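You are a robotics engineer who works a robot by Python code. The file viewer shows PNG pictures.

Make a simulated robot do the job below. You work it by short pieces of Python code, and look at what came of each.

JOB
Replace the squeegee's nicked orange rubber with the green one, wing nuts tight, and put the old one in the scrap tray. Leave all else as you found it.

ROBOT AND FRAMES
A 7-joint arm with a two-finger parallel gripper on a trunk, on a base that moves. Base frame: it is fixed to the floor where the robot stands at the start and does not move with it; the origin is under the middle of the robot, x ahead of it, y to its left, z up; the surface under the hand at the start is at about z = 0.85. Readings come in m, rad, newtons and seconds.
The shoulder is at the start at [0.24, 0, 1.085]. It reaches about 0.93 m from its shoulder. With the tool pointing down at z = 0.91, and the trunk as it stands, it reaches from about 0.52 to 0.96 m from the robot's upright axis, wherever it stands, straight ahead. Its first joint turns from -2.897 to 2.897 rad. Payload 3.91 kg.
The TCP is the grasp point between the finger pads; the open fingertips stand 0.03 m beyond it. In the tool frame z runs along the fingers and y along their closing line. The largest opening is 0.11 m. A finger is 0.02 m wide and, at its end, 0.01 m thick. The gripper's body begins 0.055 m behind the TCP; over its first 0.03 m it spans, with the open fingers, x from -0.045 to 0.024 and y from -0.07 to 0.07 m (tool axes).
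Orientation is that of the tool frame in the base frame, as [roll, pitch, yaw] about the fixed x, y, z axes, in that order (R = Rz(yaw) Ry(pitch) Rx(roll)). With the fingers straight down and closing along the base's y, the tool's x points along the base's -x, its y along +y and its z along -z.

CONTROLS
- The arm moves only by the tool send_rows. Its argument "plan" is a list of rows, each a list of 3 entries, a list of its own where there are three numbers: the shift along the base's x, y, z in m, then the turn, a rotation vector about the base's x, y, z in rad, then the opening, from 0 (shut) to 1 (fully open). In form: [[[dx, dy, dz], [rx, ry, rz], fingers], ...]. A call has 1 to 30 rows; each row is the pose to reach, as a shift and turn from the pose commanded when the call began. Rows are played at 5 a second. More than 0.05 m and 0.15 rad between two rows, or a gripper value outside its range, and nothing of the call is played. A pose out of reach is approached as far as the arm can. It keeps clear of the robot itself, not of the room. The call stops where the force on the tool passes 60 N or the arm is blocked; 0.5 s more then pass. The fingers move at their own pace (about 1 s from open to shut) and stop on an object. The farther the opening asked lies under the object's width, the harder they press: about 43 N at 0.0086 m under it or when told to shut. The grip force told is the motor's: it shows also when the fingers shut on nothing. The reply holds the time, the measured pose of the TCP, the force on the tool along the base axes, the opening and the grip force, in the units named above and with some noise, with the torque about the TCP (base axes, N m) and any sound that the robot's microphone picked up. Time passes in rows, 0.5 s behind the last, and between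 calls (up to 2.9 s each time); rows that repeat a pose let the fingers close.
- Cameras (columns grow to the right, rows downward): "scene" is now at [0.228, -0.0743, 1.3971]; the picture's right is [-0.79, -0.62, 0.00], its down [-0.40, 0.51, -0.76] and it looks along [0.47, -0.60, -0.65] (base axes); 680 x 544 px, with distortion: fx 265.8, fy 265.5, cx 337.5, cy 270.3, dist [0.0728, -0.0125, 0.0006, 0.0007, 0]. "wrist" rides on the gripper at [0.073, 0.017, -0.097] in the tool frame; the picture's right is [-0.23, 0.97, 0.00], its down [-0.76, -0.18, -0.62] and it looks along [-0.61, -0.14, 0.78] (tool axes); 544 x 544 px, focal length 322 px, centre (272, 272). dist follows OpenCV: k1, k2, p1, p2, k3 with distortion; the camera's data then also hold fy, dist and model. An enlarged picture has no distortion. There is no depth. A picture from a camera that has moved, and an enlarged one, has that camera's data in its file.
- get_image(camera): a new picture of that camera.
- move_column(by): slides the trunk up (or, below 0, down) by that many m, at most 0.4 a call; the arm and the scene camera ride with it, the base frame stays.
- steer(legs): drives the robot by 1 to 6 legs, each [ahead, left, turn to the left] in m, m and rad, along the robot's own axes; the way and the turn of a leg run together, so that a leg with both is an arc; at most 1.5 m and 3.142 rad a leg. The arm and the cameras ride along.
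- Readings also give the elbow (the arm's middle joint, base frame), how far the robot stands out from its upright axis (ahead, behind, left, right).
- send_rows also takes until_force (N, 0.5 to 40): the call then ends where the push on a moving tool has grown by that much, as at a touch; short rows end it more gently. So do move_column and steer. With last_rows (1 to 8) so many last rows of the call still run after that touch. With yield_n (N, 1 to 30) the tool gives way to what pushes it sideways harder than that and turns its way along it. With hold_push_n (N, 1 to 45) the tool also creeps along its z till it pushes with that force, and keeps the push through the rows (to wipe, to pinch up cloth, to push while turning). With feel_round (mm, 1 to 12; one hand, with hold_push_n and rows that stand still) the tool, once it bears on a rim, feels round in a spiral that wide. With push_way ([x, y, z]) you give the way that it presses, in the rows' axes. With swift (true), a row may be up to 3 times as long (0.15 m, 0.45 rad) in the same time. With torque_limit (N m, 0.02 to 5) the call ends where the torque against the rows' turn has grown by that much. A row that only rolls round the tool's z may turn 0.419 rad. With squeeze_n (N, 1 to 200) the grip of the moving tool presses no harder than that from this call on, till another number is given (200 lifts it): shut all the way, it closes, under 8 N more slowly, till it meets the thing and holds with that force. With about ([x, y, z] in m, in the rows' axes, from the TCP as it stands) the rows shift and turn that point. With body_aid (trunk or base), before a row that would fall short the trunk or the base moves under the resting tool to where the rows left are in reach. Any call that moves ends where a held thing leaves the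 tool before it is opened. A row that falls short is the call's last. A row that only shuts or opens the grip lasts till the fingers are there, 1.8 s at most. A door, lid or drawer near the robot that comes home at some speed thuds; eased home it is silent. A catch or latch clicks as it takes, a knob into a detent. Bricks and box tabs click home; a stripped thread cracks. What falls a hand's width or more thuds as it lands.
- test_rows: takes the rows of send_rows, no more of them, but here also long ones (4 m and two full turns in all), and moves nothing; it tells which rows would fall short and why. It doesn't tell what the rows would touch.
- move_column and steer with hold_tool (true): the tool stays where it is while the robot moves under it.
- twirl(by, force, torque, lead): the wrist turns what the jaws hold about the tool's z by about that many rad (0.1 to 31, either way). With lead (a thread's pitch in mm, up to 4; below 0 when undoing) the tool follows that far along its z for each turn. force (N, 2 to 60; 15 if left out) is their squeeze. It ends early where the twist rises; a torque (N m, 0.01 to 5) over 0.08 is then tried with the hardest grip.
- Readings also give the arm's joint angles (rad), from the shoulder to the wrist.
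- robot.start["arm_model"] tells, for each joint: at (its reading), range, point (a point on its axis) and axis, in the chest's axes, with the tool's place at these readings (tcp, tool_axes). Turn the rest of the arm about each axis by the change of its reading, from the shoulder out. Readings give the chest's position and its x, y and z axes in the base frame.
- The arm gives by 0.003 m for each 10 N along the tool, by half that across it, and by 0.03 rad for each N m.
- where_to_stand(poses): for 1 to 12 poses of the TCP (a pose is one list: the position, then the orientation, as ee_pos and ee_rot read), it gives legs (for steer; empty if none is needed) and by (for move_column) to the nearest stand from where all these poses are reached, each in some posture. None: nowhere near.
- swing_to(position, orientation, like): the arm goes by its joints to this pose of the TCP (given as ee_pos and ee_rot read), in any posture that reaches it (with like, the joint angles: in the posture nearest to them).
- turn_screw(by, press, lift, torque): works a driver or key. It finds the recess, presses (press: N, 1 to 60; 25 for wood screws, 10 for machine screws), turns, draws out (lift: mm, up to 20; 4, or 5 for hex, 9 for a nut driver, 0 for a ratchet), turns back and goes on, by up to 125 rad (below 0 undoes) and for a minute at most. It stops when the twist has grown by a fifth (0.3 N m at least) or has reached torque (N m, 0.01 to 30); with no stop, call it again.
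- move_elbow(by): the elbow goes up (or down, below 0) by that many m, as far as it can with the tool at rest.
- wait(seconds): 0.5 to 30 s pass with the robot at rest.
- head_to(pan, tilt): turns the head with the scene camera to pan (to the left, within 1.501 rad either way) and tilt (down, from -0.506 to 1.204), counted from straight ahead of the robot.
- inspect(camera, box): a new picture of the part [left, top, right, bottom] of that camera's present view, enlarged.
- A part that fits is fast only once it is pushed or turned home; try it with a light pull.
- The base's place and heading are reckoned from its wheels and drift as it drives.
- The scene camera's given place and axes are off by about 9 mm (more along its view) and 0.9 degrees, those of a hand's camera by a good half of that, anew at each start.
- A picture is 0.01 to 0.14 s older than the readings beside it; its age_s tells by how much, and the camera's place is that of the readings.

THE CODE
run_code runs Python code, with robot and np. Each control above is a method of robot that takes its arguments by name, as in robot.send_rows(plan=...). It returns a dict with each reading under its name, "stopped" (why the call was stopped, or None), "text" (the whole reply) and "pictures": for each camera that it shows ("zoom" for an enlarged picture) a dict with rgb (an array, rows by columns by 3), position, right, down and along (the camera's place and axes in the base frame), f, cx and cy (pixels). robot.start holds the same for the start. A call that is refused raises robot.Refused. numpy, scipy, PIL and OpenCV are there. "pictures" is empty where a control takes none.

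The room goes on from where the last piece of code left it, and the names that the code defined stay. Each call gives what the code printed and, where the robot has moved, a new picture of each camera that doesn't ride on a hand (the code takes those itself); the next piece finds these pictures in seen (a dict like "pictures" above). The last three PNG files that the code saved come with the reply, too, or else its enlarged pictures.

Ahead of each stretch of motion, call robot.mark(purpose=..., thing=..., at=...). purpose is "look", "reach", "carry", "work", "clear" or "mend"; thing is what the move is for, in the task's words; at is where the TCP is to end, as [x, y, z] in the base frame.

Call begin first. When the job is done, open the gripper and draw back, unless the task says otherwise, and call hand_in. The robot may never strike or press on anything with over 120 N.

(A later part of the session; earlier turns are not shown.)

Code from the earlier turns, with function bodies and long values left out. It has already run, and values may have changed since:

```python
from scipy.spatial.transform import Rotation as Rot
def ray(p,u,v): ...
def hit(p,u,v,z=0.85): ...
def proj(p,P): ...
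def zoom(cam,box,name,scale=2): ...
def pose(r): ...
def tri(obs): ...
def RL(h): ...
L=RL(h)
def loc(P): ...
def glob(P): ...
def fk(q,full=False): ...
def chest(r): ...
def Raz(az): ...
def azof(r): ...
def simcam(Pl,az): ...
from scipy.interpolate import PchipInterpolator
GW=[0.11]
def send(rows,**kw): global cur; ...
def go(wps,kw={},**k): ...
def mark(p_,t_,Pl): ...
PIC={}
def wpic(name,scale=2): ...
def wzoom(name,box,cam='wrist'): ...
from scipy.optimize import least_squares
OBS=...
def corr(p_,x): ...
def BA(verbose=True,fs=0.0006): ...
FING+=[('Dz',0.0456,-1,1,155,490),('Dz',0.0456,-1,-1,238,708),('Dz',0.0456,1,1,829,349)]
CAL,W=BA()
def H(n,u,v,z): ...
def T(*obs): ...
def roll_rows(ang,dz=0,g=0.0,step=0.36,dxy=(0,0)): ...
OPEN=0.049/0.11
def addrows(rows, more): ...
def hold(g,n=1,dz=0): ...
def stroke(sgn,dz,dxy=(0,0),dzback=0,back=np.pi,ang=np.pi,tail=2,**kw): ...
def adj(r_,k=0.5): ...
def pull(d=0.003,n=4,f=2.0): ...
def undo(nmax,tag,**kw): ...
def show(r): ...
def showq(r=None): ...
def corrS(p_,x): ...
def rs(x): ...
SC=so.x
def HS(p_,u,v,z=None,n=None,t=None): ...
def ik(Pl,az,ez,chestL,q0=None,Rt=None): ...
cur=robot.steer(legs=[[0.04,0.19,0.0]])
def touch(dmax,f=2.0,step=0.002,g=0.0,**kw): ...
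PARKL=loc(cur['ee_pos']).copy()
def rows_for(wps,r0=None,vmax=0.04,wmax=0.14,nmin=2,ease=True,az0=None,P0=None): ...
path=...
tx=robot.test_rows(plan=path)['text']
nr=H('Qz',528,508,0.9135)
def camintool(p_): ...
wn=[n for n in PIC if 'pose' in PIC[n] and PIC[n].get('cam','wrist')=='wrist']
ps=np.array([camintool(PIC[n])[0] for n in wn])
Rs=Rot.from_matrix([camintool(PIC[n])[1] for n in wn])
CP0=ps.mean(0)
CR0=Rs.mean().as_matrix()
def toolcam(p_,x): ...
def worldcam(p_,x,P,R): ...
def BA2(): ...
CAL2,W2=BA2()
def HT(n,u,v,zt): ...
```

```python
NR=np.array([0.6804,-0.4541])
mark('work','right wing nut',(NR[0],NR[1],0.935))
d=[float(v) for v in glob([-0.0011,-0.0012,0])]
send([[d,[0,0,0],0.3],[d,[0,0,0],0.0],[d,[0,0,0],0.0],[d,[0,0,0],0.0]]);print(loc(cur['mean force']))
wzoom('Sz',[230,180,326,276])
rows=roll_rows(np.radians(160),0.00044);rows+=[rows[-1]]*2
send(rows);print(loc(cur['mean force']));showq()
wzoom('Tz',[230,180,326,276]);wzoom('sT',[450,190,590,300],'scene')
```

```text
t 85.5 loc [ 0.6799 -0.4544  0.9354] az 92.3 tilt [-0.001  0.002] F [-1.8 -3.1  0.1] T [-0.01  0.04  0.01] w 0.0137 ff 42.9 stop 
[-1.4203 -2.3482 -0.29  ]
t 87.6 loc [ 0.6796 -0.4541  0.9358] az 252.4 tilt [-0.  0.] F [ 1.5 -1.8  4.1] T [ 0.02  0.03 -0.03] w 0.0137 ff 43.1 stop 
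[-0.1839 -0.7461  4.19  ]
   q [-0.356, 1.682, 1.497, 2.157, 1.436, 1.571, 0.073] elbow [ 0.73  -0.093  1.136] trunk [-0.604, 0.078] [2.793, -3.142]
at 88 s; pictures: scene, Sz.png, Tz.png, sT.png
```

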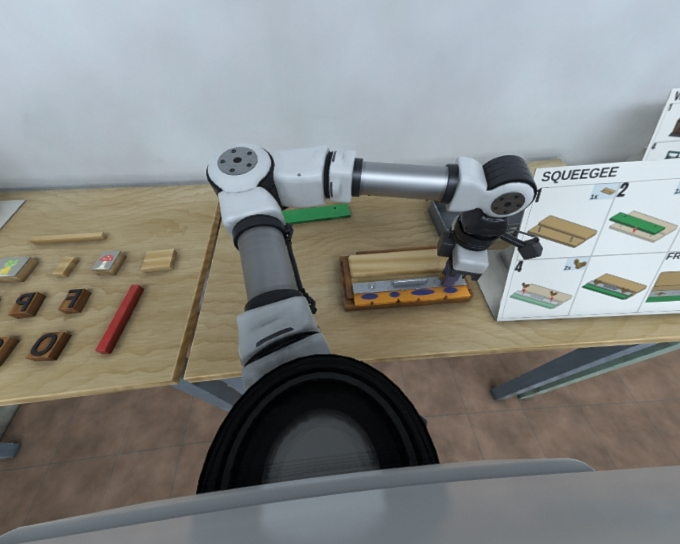

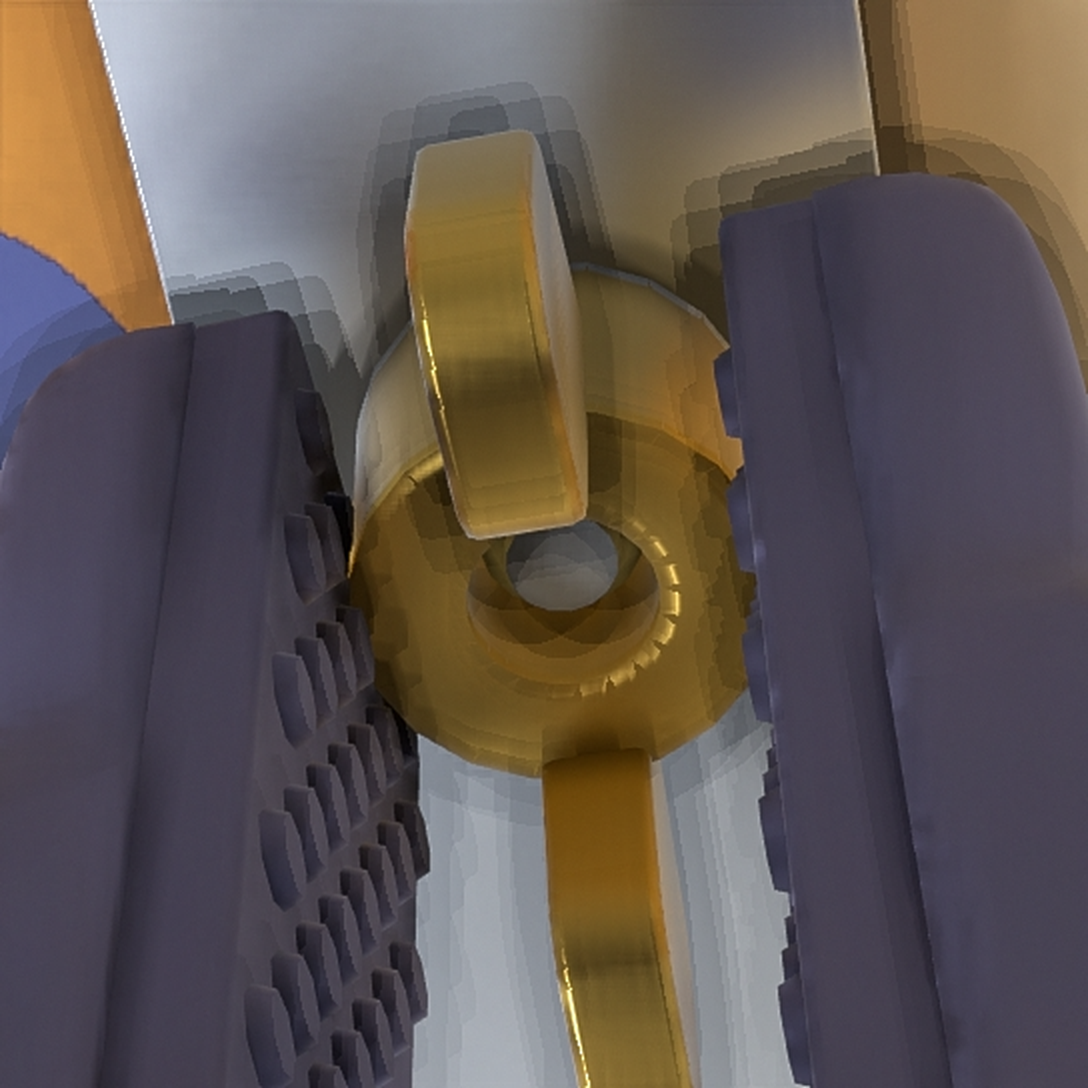

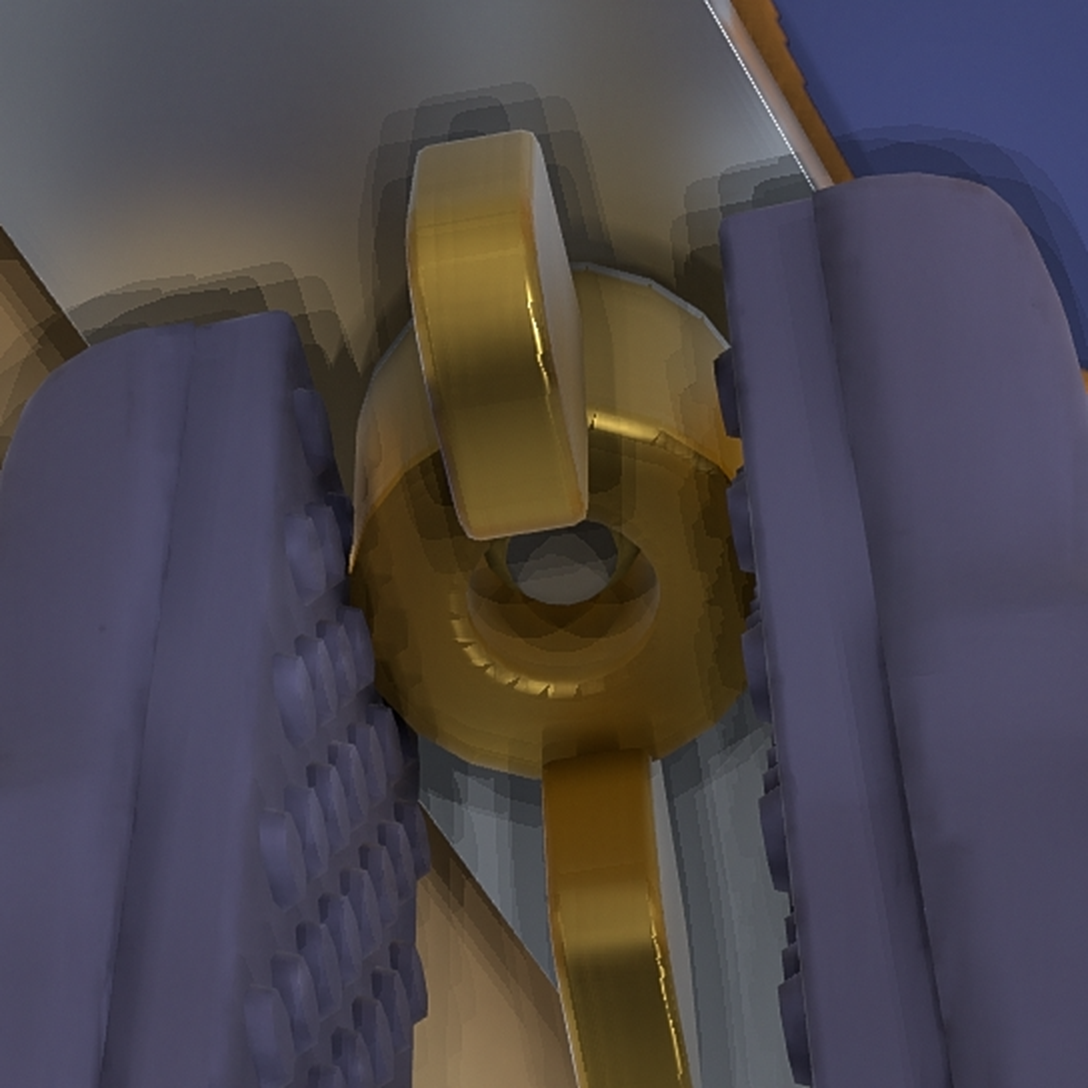

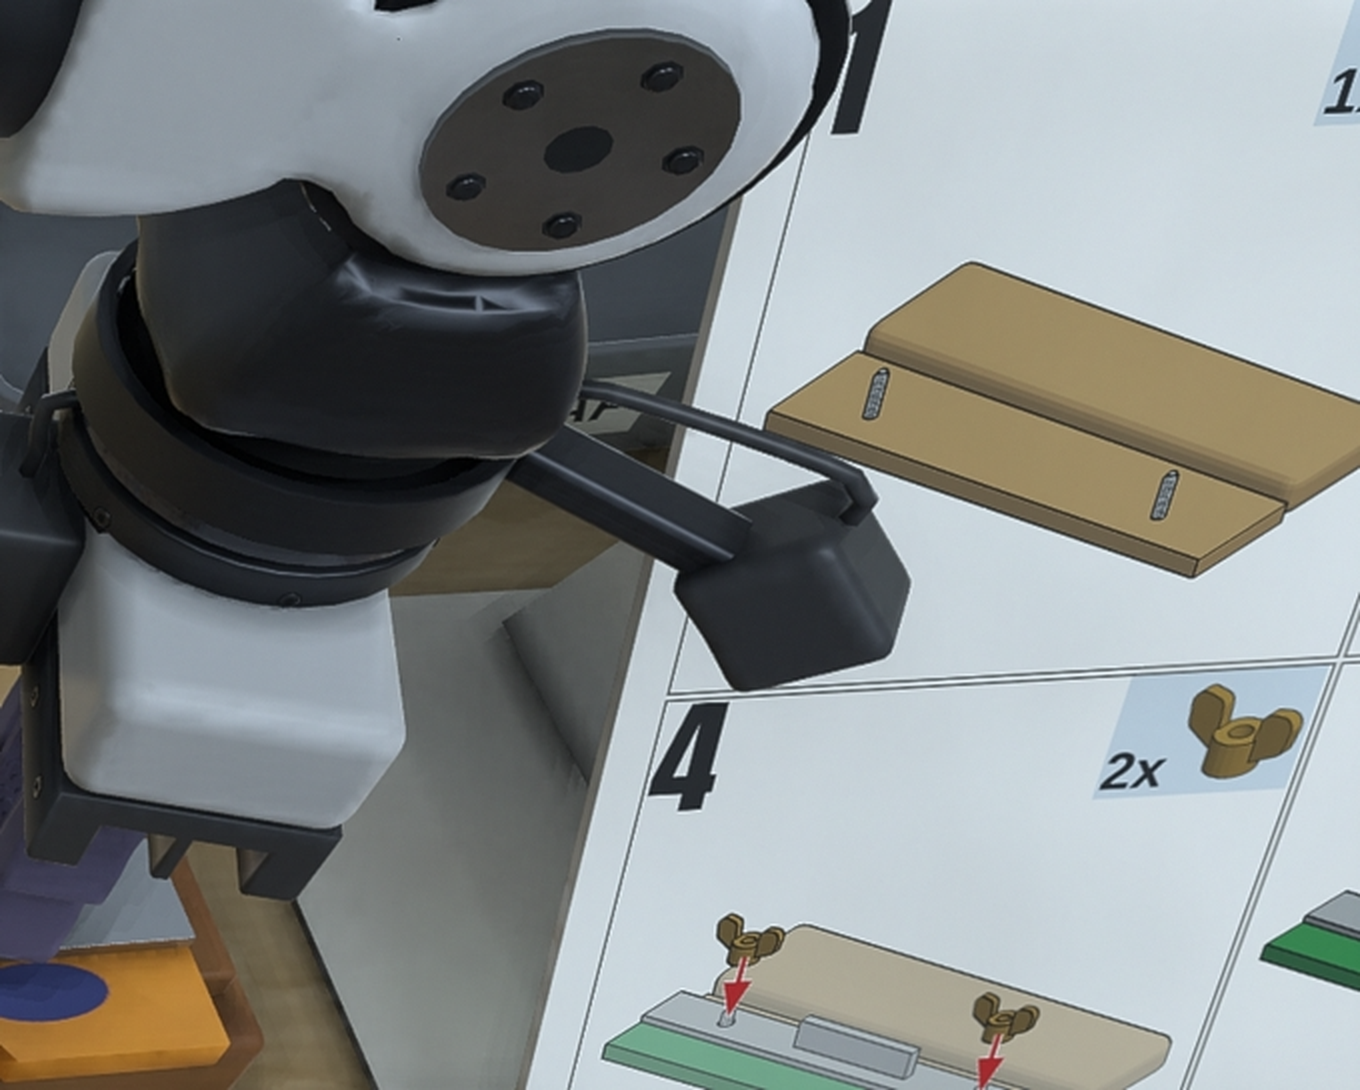

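```python
OFF=np.array([-0.0004,-0.0028,0])  # odometry shift since the side step (local)
def shifted(p_,d):
    q=corrS(p_,SC);q['position']=q['position']+glob(d);return q
Xt,e=tri([(shifted(PIC['st'],OFF),604/2,110/2),(corrS(PIC['st2'],SC),929/2,106/2)]);CT=loc(Xt);print('card top',CT,e)
Xb,e=tri([(shifted(PIC['st'],OFF),539/2,1019/2),(corrS(PIC['st2'],SC),706/2,1023/2)]);CB=loc(Xb);print('card bottom',CB,e)
for nm,a,b in (('tray FL top',(332,492),(418,478)),('tray BL top',(290,303),(325,279))):
    X,e=tri([(shifted(PIC['st'],OFF),a[0]/2,a[1]/2),(corrS(PIC['st2'],SC),b[0]/2,b[1]/2)]);print(nm,loc(X),e)
print('label',HS(PIC['st2'],739/2,483/2,n=0.833))
c=corrS(PIC['sT'],SC);P=glob([0.6800,-0.4542,0.9355]);R=Raz(252.4)
tc=toolcam(PIC['K2'],CAL2)
pix=np.array([(909,582),(890,652),(738,690),(676,585),(826,548),(862,478)])/2
def boxpts(x):
    hw,c0,c1=x[:3];o=tc['position']+x[3:6]
    return np.array([o+a*hw*tc['right']+b*hw*tc['down']-cc*tc['along'] for a in(-1,1) for b in(-1,1) for cc in(c0,c1)])
for x in ([0.012,0.0,0.026,0,0,0],[0.012,0.012,0.036,0,0,0],[0.012,0.0,0.026,0.0069,0.0058,-0.0122]):
    print([ (proj(c,P+R@b)*2).round() for b in boxpts(np.array(x))])
```

```text
card top [ 0.7515 -0.5501  1.1161] [0.0005, 0.0005]
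card bottom [ 0.6004 -0.5487  0.8573] [0.0003, 0.0003]
tray FL top [ 0.826  -0.5076  0.8976] [0.0001, 0.0001]
tray BL top [ 0.9561 -0.5103  0.89  ] [0.0005, 0.0005]
label [ 0.833  -0.6587  0.8716]
[array([651., 655.]), array([815., 613.]), array([581., 567.]), array([745., 520.]), array([638., 755.]), array([807., 717.]), array([567., 666.]), array([735., 623.])]
[array([725., 636.]), array([883., 596.]), array([655., 546.]), array([813., 501.]), array([714., 738.]), array([876., 701.]), array([642., 647.]), array([804., 605.])]
[array([736., 645.]), array([909., 601.]), array([665., 553.]), array([839., 505.]), array([725., 747.]), array([903., 707.]), array([652., 655.]), array([830., 610.])]
at 88 s; pictures: none, as the robot has not moved
```

```python
idx={1:(909,582),5:(890,652),4:(738,690),6:(676,585),7:(826,548),3:(862,478)}
def bp(x):
    o=tc['position']+x[2:5]
    return np.array([o+a*x[0]*tc['right']+b*x[0]*tc['down']-cc*tc['along'] for a in(-1,1) for b in(-1,1) for cc in(0,x[1])])
def rb(x):
    B=bp(x);return np.r_[np.ravel([proj(c,P+R@B[k])*2-v for k,v in idx.items()])/8,(x[2:5]-[0.005,0.004,-0.009])/0.005]
so=least_squares(rb,[0.012,0.026,0.005,0.004,-0.009],x_scale=0.001);print(so.x,np.abs(so.fun).max());BOX=bp(so.x)
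BOXD=np.array([(1-s_)*BOX[i]+s_*BOX[j] for i in range(8) for j in range(i+1,8) for s_ in np.linspace(0,1,6)])
print('radius',np.hypot(BOX[:,0],BOX[:,1]).max())
def carddist(Xl):
    Xl=np.atleast_2d(Xl);e=(CT-CB);Ln=np.linalg.norm(e);e=e/Ln;d=Xl-CB
    s_=np.clip(d@e,0,Ln);r_=d-np.outer(s_,e);r_[:,1]=np.maximum(r_[:,1],0)
    return np.linalg.norm(r_,axis=1)
for az in (252,262,272,280,290,300,320):
    print(az,carddist((np.array([0.680,-0.4542,0.9355])+(L.T@Raz(az)@BOXD.T).T)).min().round(4))
```

```text
[ 0.0103  0.0233  0.0086 -0.0013 -0.0166] 2.9866223436464168
radius 0.09891155607533902
252 0.0462
262 0.0334
272 0.0214
280 0.0136
290 0.0037
300 0.0036
320 0.0246
at 88 s; pictures: none, as the robot has not moved
```

```python
def adj(r_,k=0.35):
    f=loc(r_.get('mean force',r_['contact_force']));return tuple(np.clip(f[:2]*0.00015*k,-0.0005,0.0005))
send(roll_rows(np.radians(20),0.0002));nR=1
a=(0,0)
for i in range(8):
    r_=stroke(+1,0.0006,dxy=a,dzback=-0.0001,tail=0);nR+=1;a=adj(r_)
    if r_['stopped'] or abs(r_['width']-0.014)>0.002 or abs(azof(r_)-272)>4: print('odd');break
    if i==3: wzoom('U0',[230,180,326,276])
print(nR)
if nR==9: pull()
wzoom('U1',[230,180,326,276]);showq()
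```

```text
t 88.3 loc [ 0.6796 -0.4541  0.9359] az 272.4 tilt [0.002 0.001] F [2.4 2.  3.6] T [ 0.01  0.03 -0.02] w 0.0137 ff 42.9 stop 
t 94.7 loc [ 0.6799 -0.4551  0.9356] az 272.2 tilt [-0.001  0.002] F [-0.4  0.3 -0.6] T [ 0.01 -0.05 -0.03] w 0.0137 ff 43.0 stop 
t 100.9 loc [ 0.6818 -0.4543  0.9373] az 272.2 tilt [0.001 0.002] F [0.7 0.9 0.8] T [-0.03  0.01 -0.04] w 0.0137 ff 43.0 stop 
t 106.8 loc [ 0.6806 -0.4545  0.9365] az 272.1 tilt [-0.001  0.001] F [ 0.2 -0.3  0.7] T [-0.02  0.   -0.02] w 0.0137 ff 43.0 stop 
t 113.0 loc [ 0.6804 -0.4544  0.9376] az 272.4 tilt [-0.001 -0.001] F [-0.1 -3.4 -0.8] T [0.02 0.05 0.  ] w 0.0137 ff 43.0 stop 
t 118.9 loc [ 0.6807 -0.4542  0.938 ] az 272.3 tilt [-0.005  0.004] F [ 1.  -0.3 -0.5] T [-0.04 -0.06 -0.01] w 0.0137 ff 43.2 stop 
t 124.8 loc [ 0.6811 -0.4555  0.9384] az 272.1 tilt [ 0.001 -0.001] F [ 0.2  0.2 -2.4] T [ 0.01 -0.02 -0.01] w 0.0137 ff 43.0 stop 
t 130.8 loc [ 0.6806 -0.4553  0.9393] az 272.1 tilt [-0.004 -0.   ] F [0.3 0.2 1. ] T [-0.02  0.02 -0.01] w 0.0137 ff 42.1 stop 
t 137.1 loc [ 0.681  -0.4553  0.9397] az 272.3 tilt [-0.005  0.008] F [-0.5  2.4 -0.3] T [0.06 0.02 0.01] w 0.0137 ff 43.2 stop 
9
t 138.2 loc [ 0.6799 -0.4552  0.941 ] az 272.3 tilt [-0.004  0.003] F [ 0.  -0.1  0.3] T [0.   0.   0.01] w 0.0137 ff 43.1 stop stopped in row 3: the force on the tool changed by as much as was aske
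   rose 0.0013
   q [-0.349, 1.677, 1.532, 2.155, 1.456, 1.546, -0.274] elbow [ 0.732 -0.097  1.15 ] trunk [-0.627, 0.055] [3.142, -2.793]
at 138 s; pictures: scene, U0.png, U1.png
```

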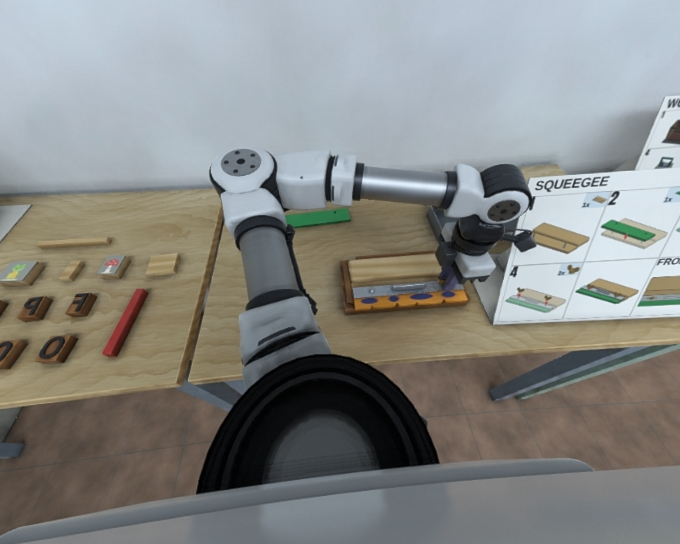

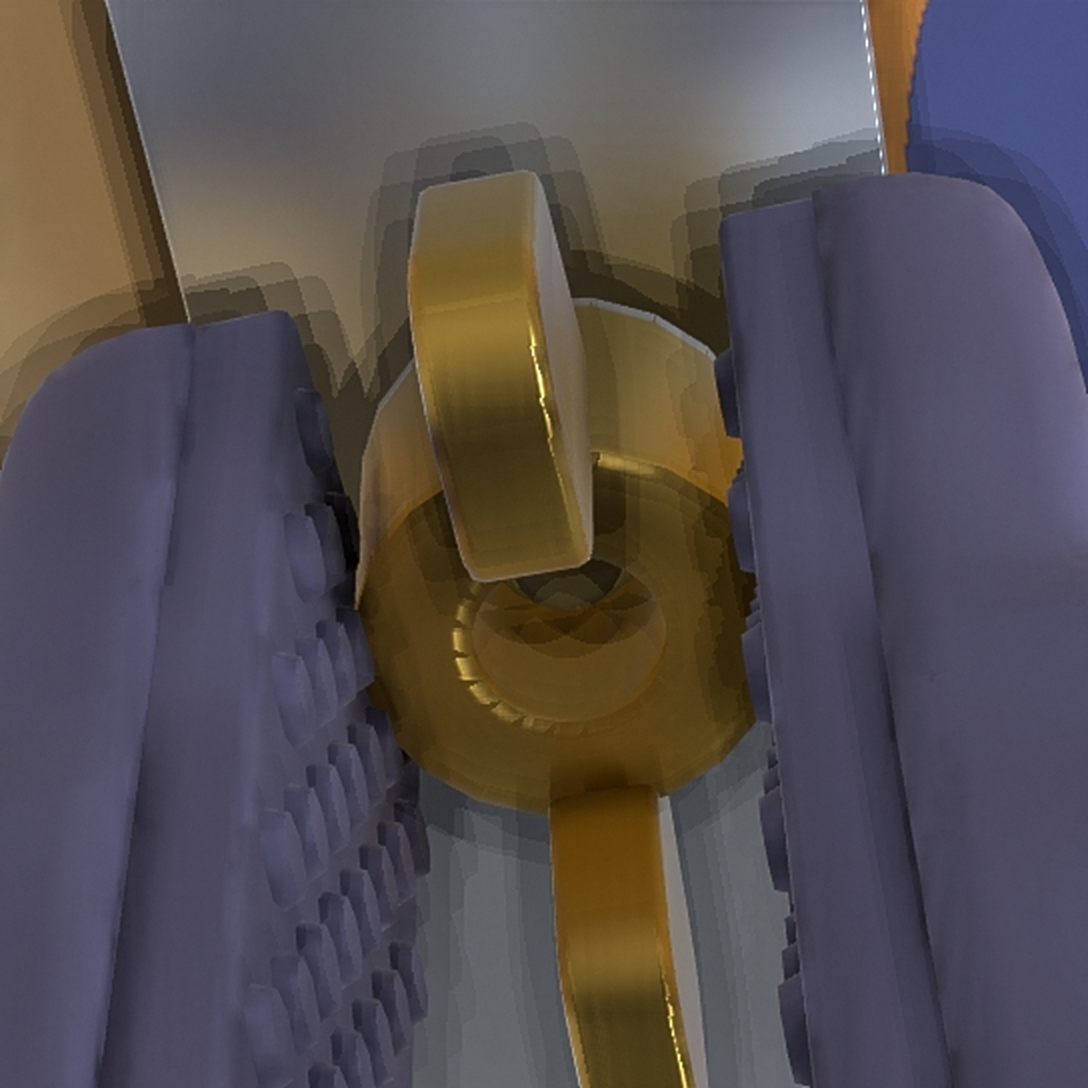

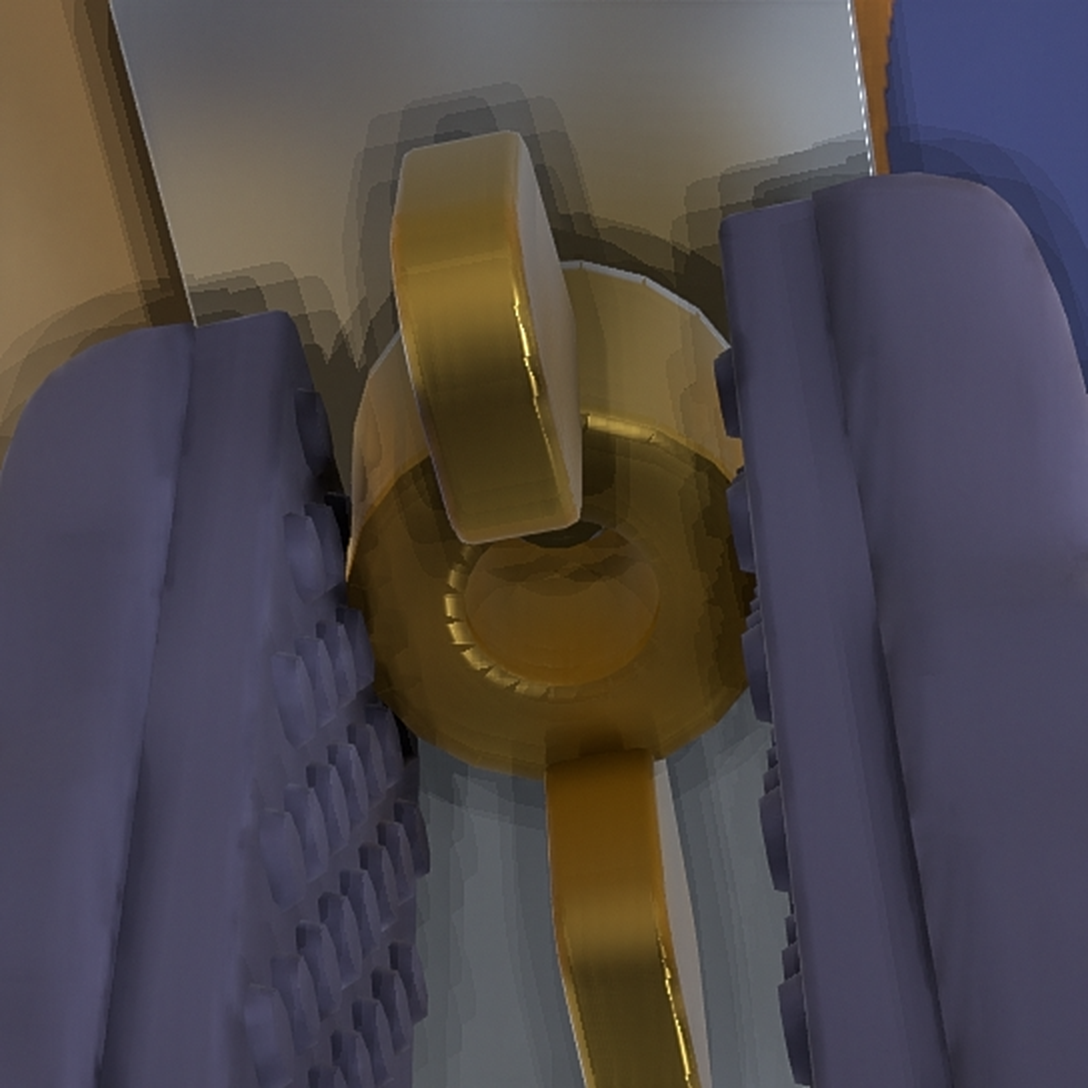

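```python
stroke(+1,0.0003,dzback=-0.0003,ang=np.pi/2,tail=0)
r_=pull()
if r_['stopped']:
    send(roll_rows(np.pi/2,0.0003));r_=pull()
wzoom('V1',[230,180,326,276]);showq()
```

```text
t 143.4 loc [ 0.6809 -0.4553  0.9421] az 182.0 tilt [ 0.003 -0.   ] F [-0.6 -1.6  1.3] T [-0.03  0.01 -0.02] w 0.0137 ff 42.7 stop 
t 144.8 loc [ 0.6804 -0.4544  0.945 ] az 182.1 tilt [ 0.002 -0.001] F [ 0.8 -0.8 -0.7] T [ 0.03 -0.01 -0.02] w 0.0137 ff 43.2 stop 
   rose 0.0029
   q [-0.351, 1.63, 1.501, 2.164, 1.485, 1.595, 1.29] elbow [ 0.733 -0.096  1.137] trunk [-0.627, 0.055] [1.571, -4.363]
at 145 s; pictures: scene, V1.png
```

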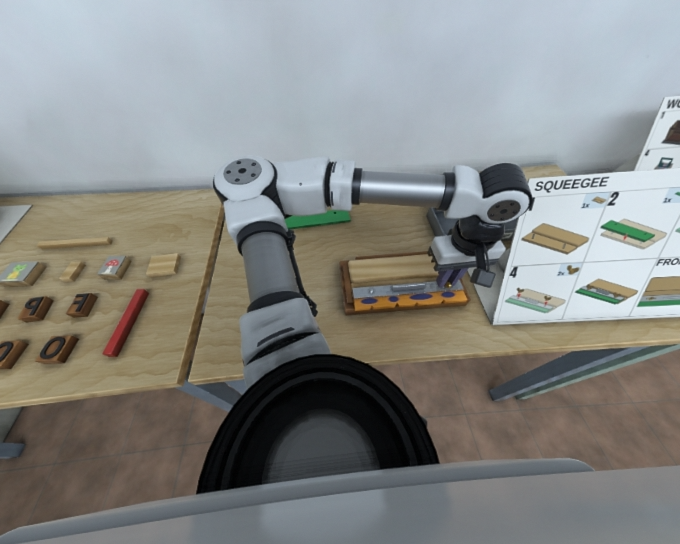

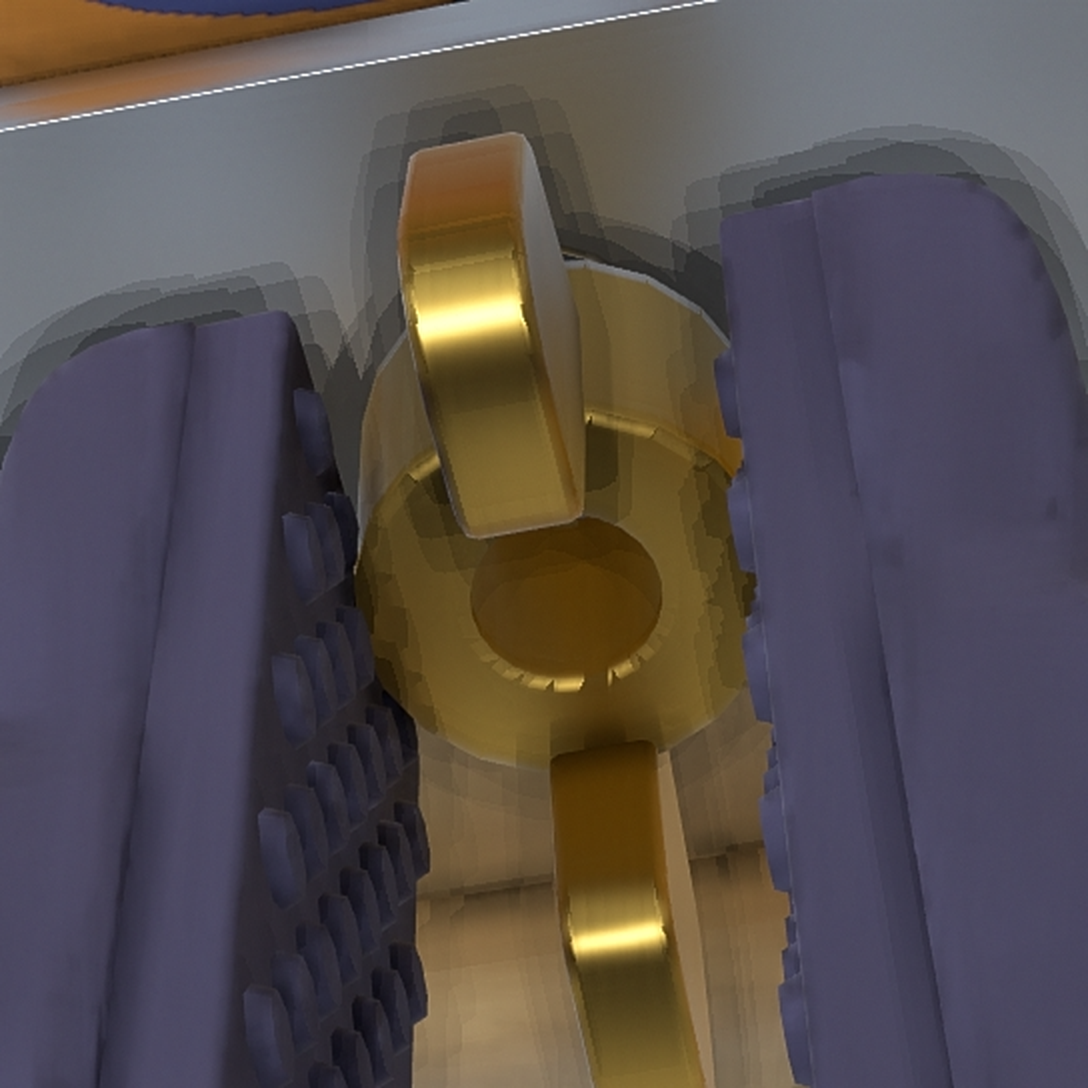

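```python
mark('carry','right wing nut',(0.835,-0.40,0.882))
GW[0]=0.0
p0=loc(cur['ee_pos'])
go([((p0[0],p0[1],0.962),182,0),((0.72,-0.435,0.975),195,0),((0.815,-0.403,0.958),222,0),((0.835,-0.40,0.915),225,0),((0.835,-0.40,0.890),225,0)],vmax=0.025)
touch(0.012)
wzoom('Wz',[230,180,326,276]);wpic('W')
```

```text
t 147.4 loc [ 0.8354 -0.3987  0.888 ] az 225.0 tilt [0.002 0.003] F [0.1 0.1 0.8] T [-0.02  0.02 -0.01] w 0.0137 ff 42.8 stop 
t 148.7 loc [ 0.8355 -0.4004  0.8849] az 225.0 tilt [0.001 0.002] F [0.2 0.4 0.6] T [0.   0.   0.04] w 0.0137 ff 42.9 stop stopped in row 4: the force on the tool changed by as much as was aske
at 149 s; pictures: scene, Wz.png, W.png
```

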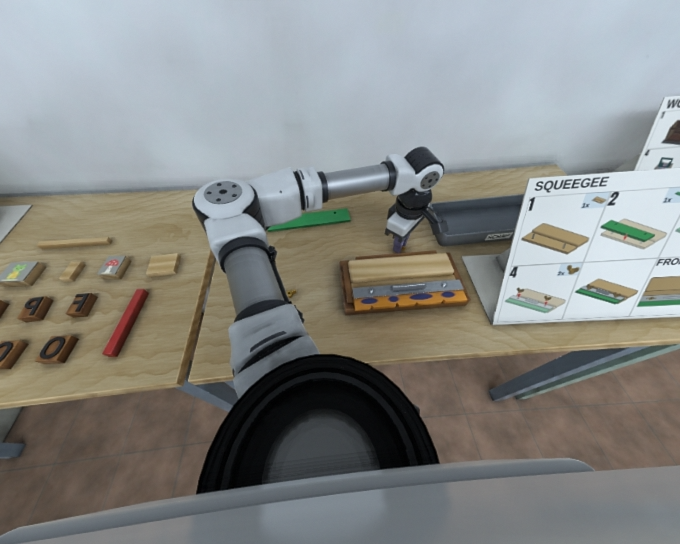

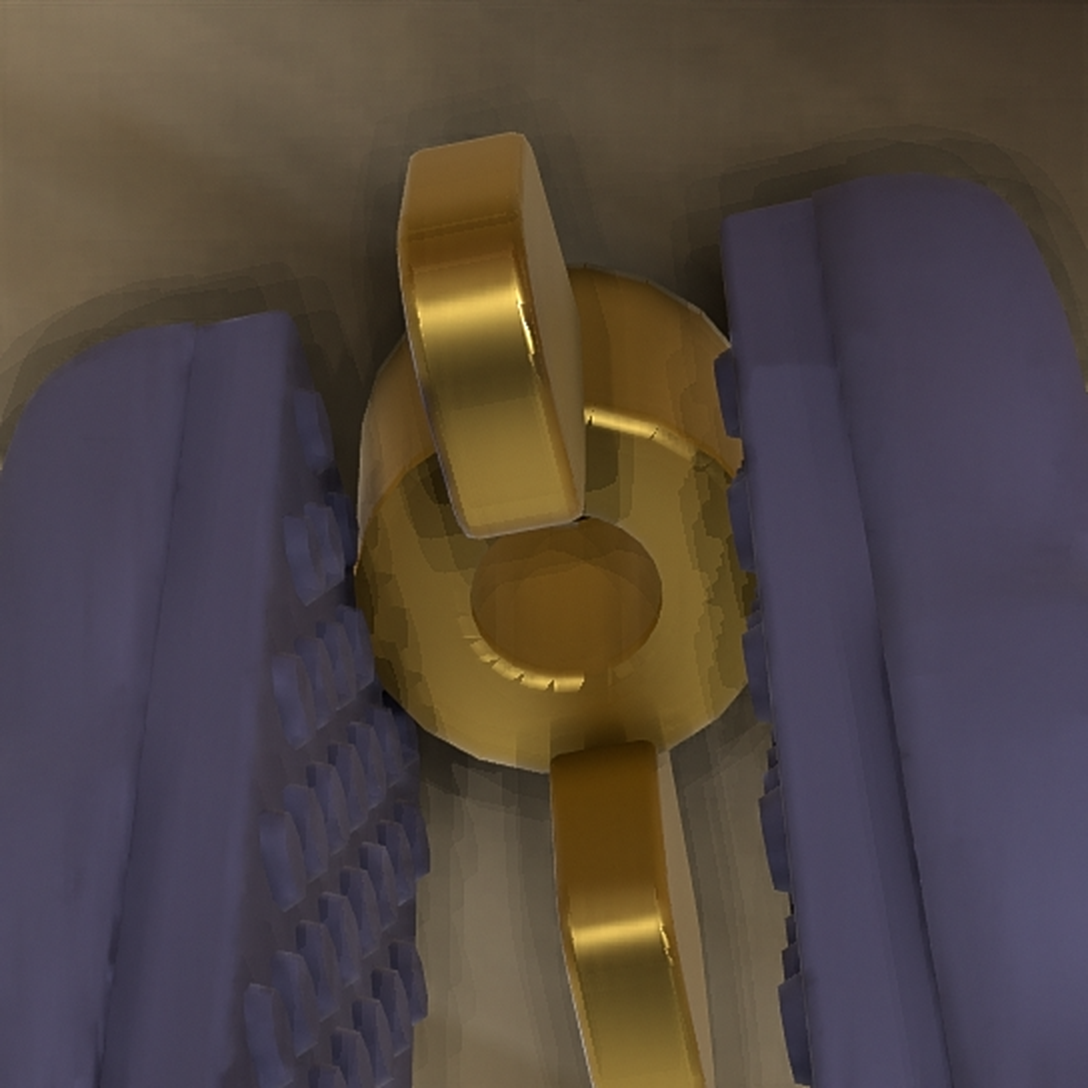

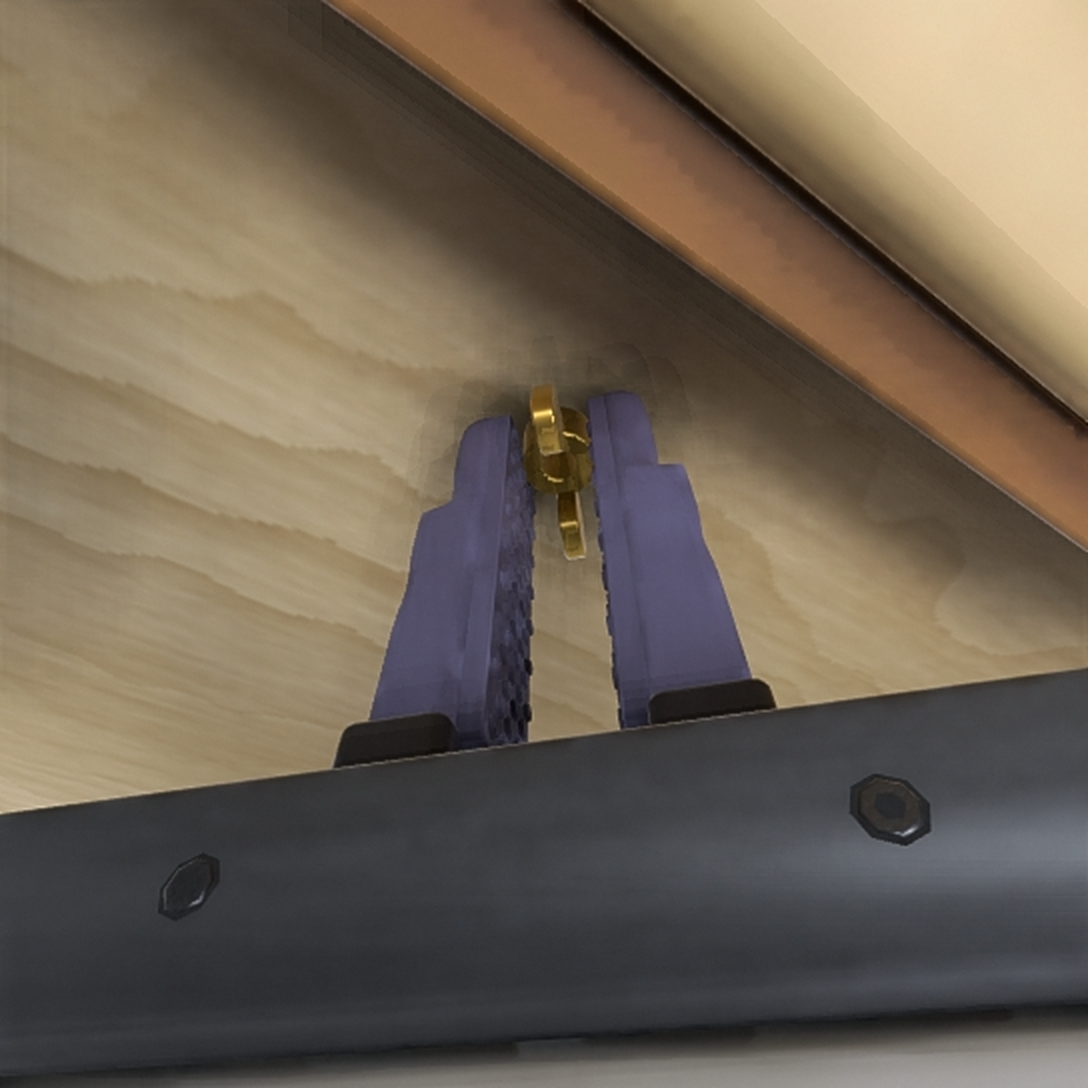

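```python
PARKR=np.array([0.8354,-0.3998,0.8845])
mark('clear','right wing nut',(PARKR[0],PARKR[1],0.92))
send(hold(0.03/0.11))
mark('reach','clamping strip',(0.6806,-0.390,0.936))
go([((PARKR[0],PARKR[1],0.915),226,0.03),((0.80,-0.398,0.962),240,0.03),((0.70,-0.392,0.975),268,0.03),((0.6806,-0.390,0.962),270,0.03)],vmax=0.03)
wpic('X');wzoom('Xz',[150,0,400,250])
```

```text
t 149.4 loc [ 0.8355 -0.4004  0.8849] az 225.0 tilt [0.001 0.002] F [ 0.5  0.4 -0.1] T [-0.02  0.02 -0.02] w 0.0298 ff 0.1 stop 
t 151.8 loc [ 0.6802 -0.3901  0.9628] az 270.2 tilt [ 0.002 -0.001] F [ 0.1 -0.1 -0.7] T [ 0.    0.02 -0.01] w 0.0298 ff 0.0 stop
at 152 s; pictures: scene, X.png, Xz.png
```

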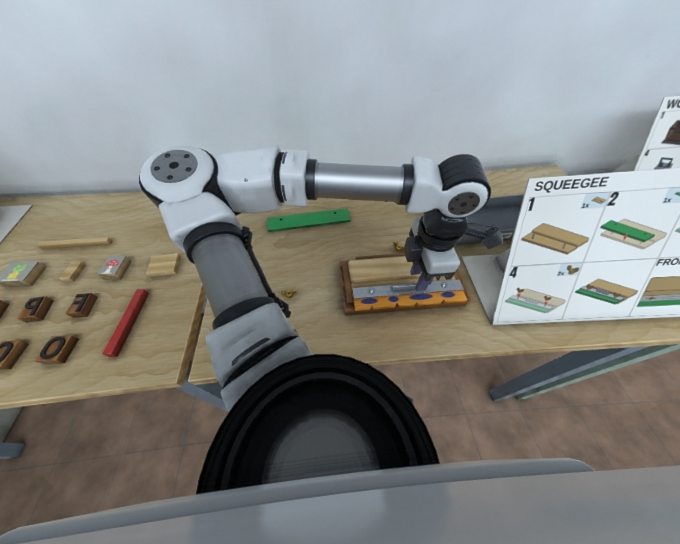

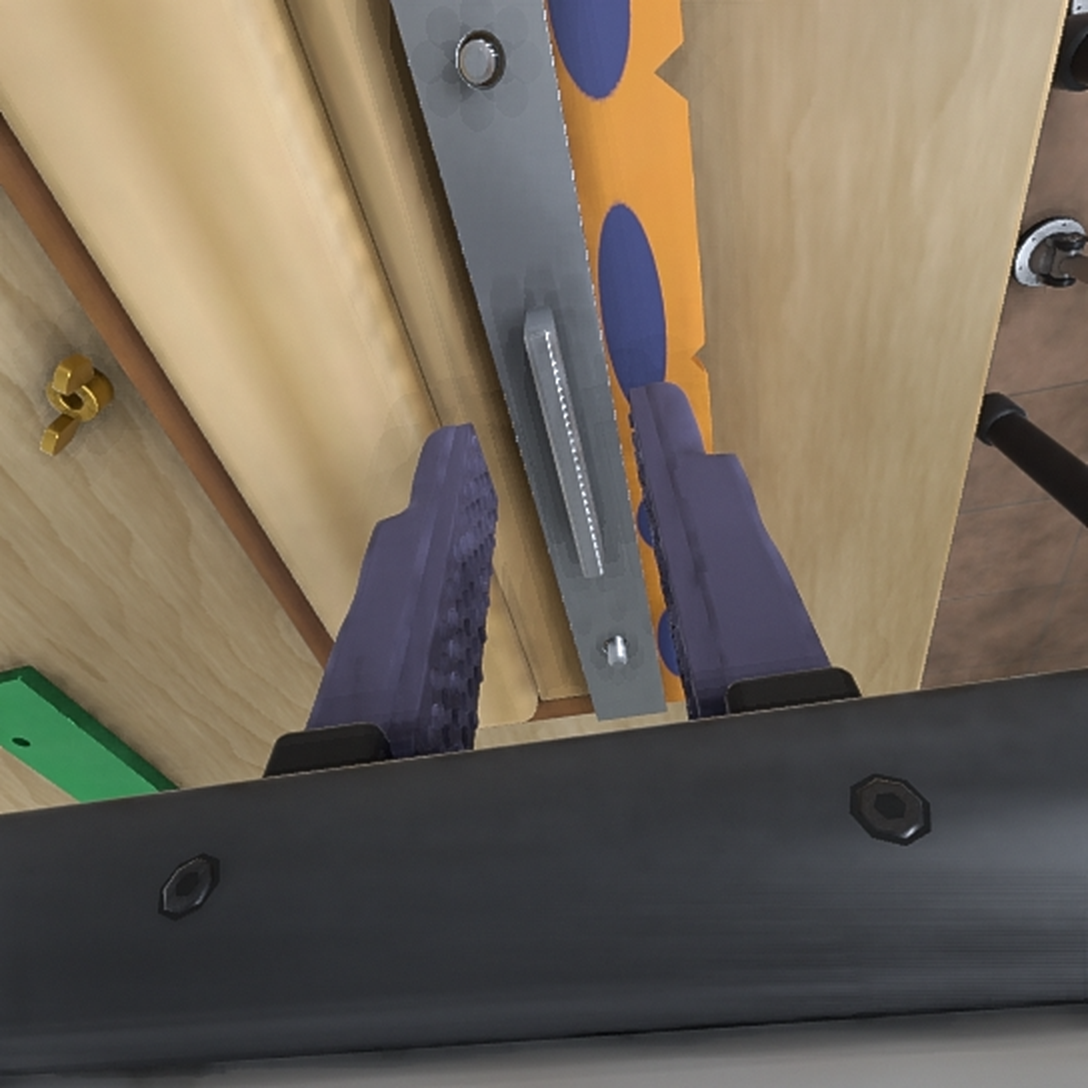

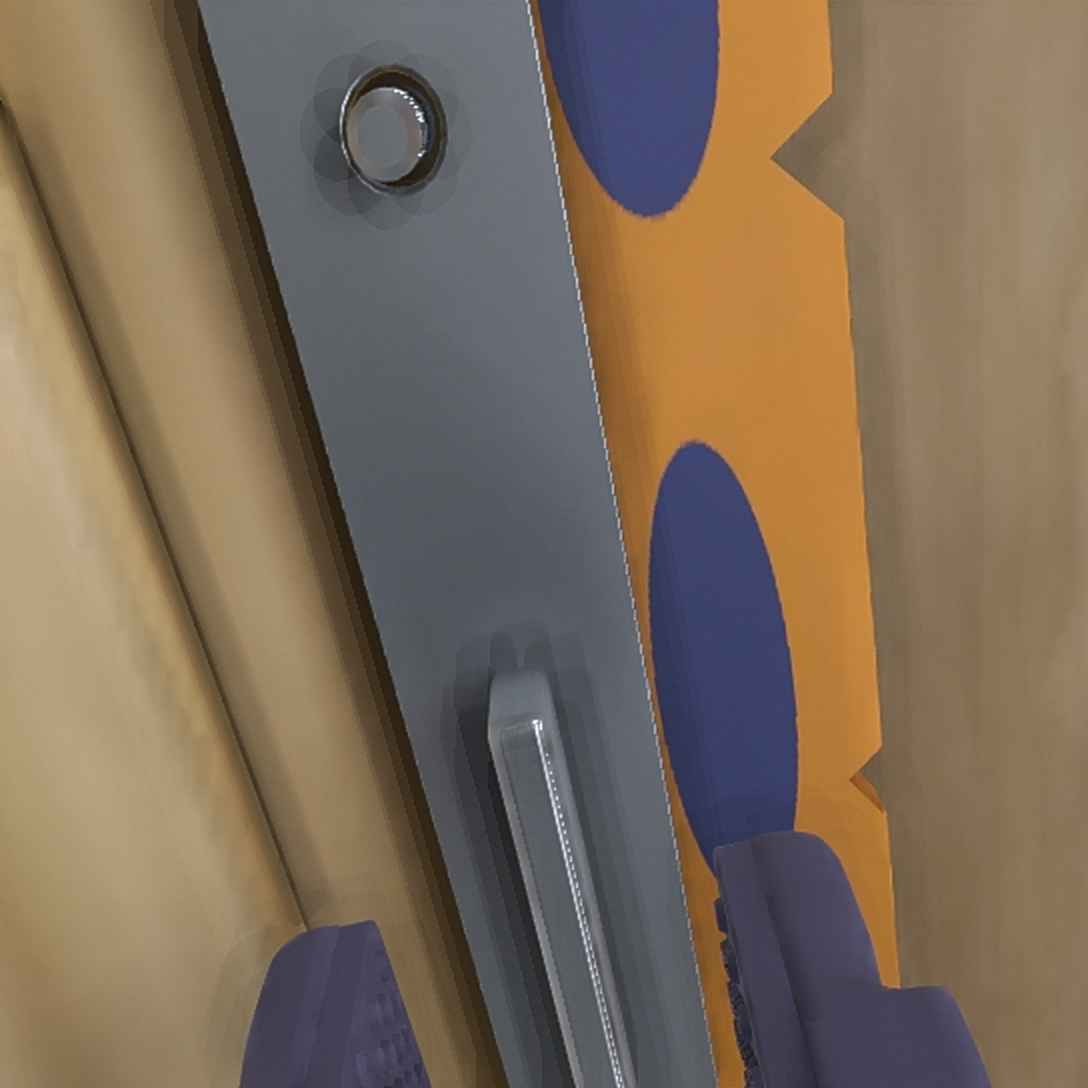

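```python
wzoom('Xf',[270,270,360,360])
wzoom('sg2',[255,190,365,270],'scene')
for zt in (0.059,0.061,0.063):
    a=HT('Xz',394,129,zt);b=HT('X',616,648,zt);print(zt,a,b,np.linalg.norm(a-b))
print('fin',HT('Xz',521,725,0.044),HT('X',594,575,0.044))
```

```text
0.059 [0.0648 0.     0.059 ] [-0.0939 -0.0003  0.059 ] 0.1586324076834944
0.061 [ 0.0647 -0.0001  0.061 ] [-0.0961 -0.0005  0.061 ] 0.1608220531538902
0.063 [ 0.0647 -0.0003  0.063 ] [-0.0983 -0.0007  0.063 ] 0.163011698624286
fin [0.0192 0.0003 0.044 ] [-0.0478 -0.0004  0.044 ]
at 152 s; pictures: Xf.png, sg2.png
```

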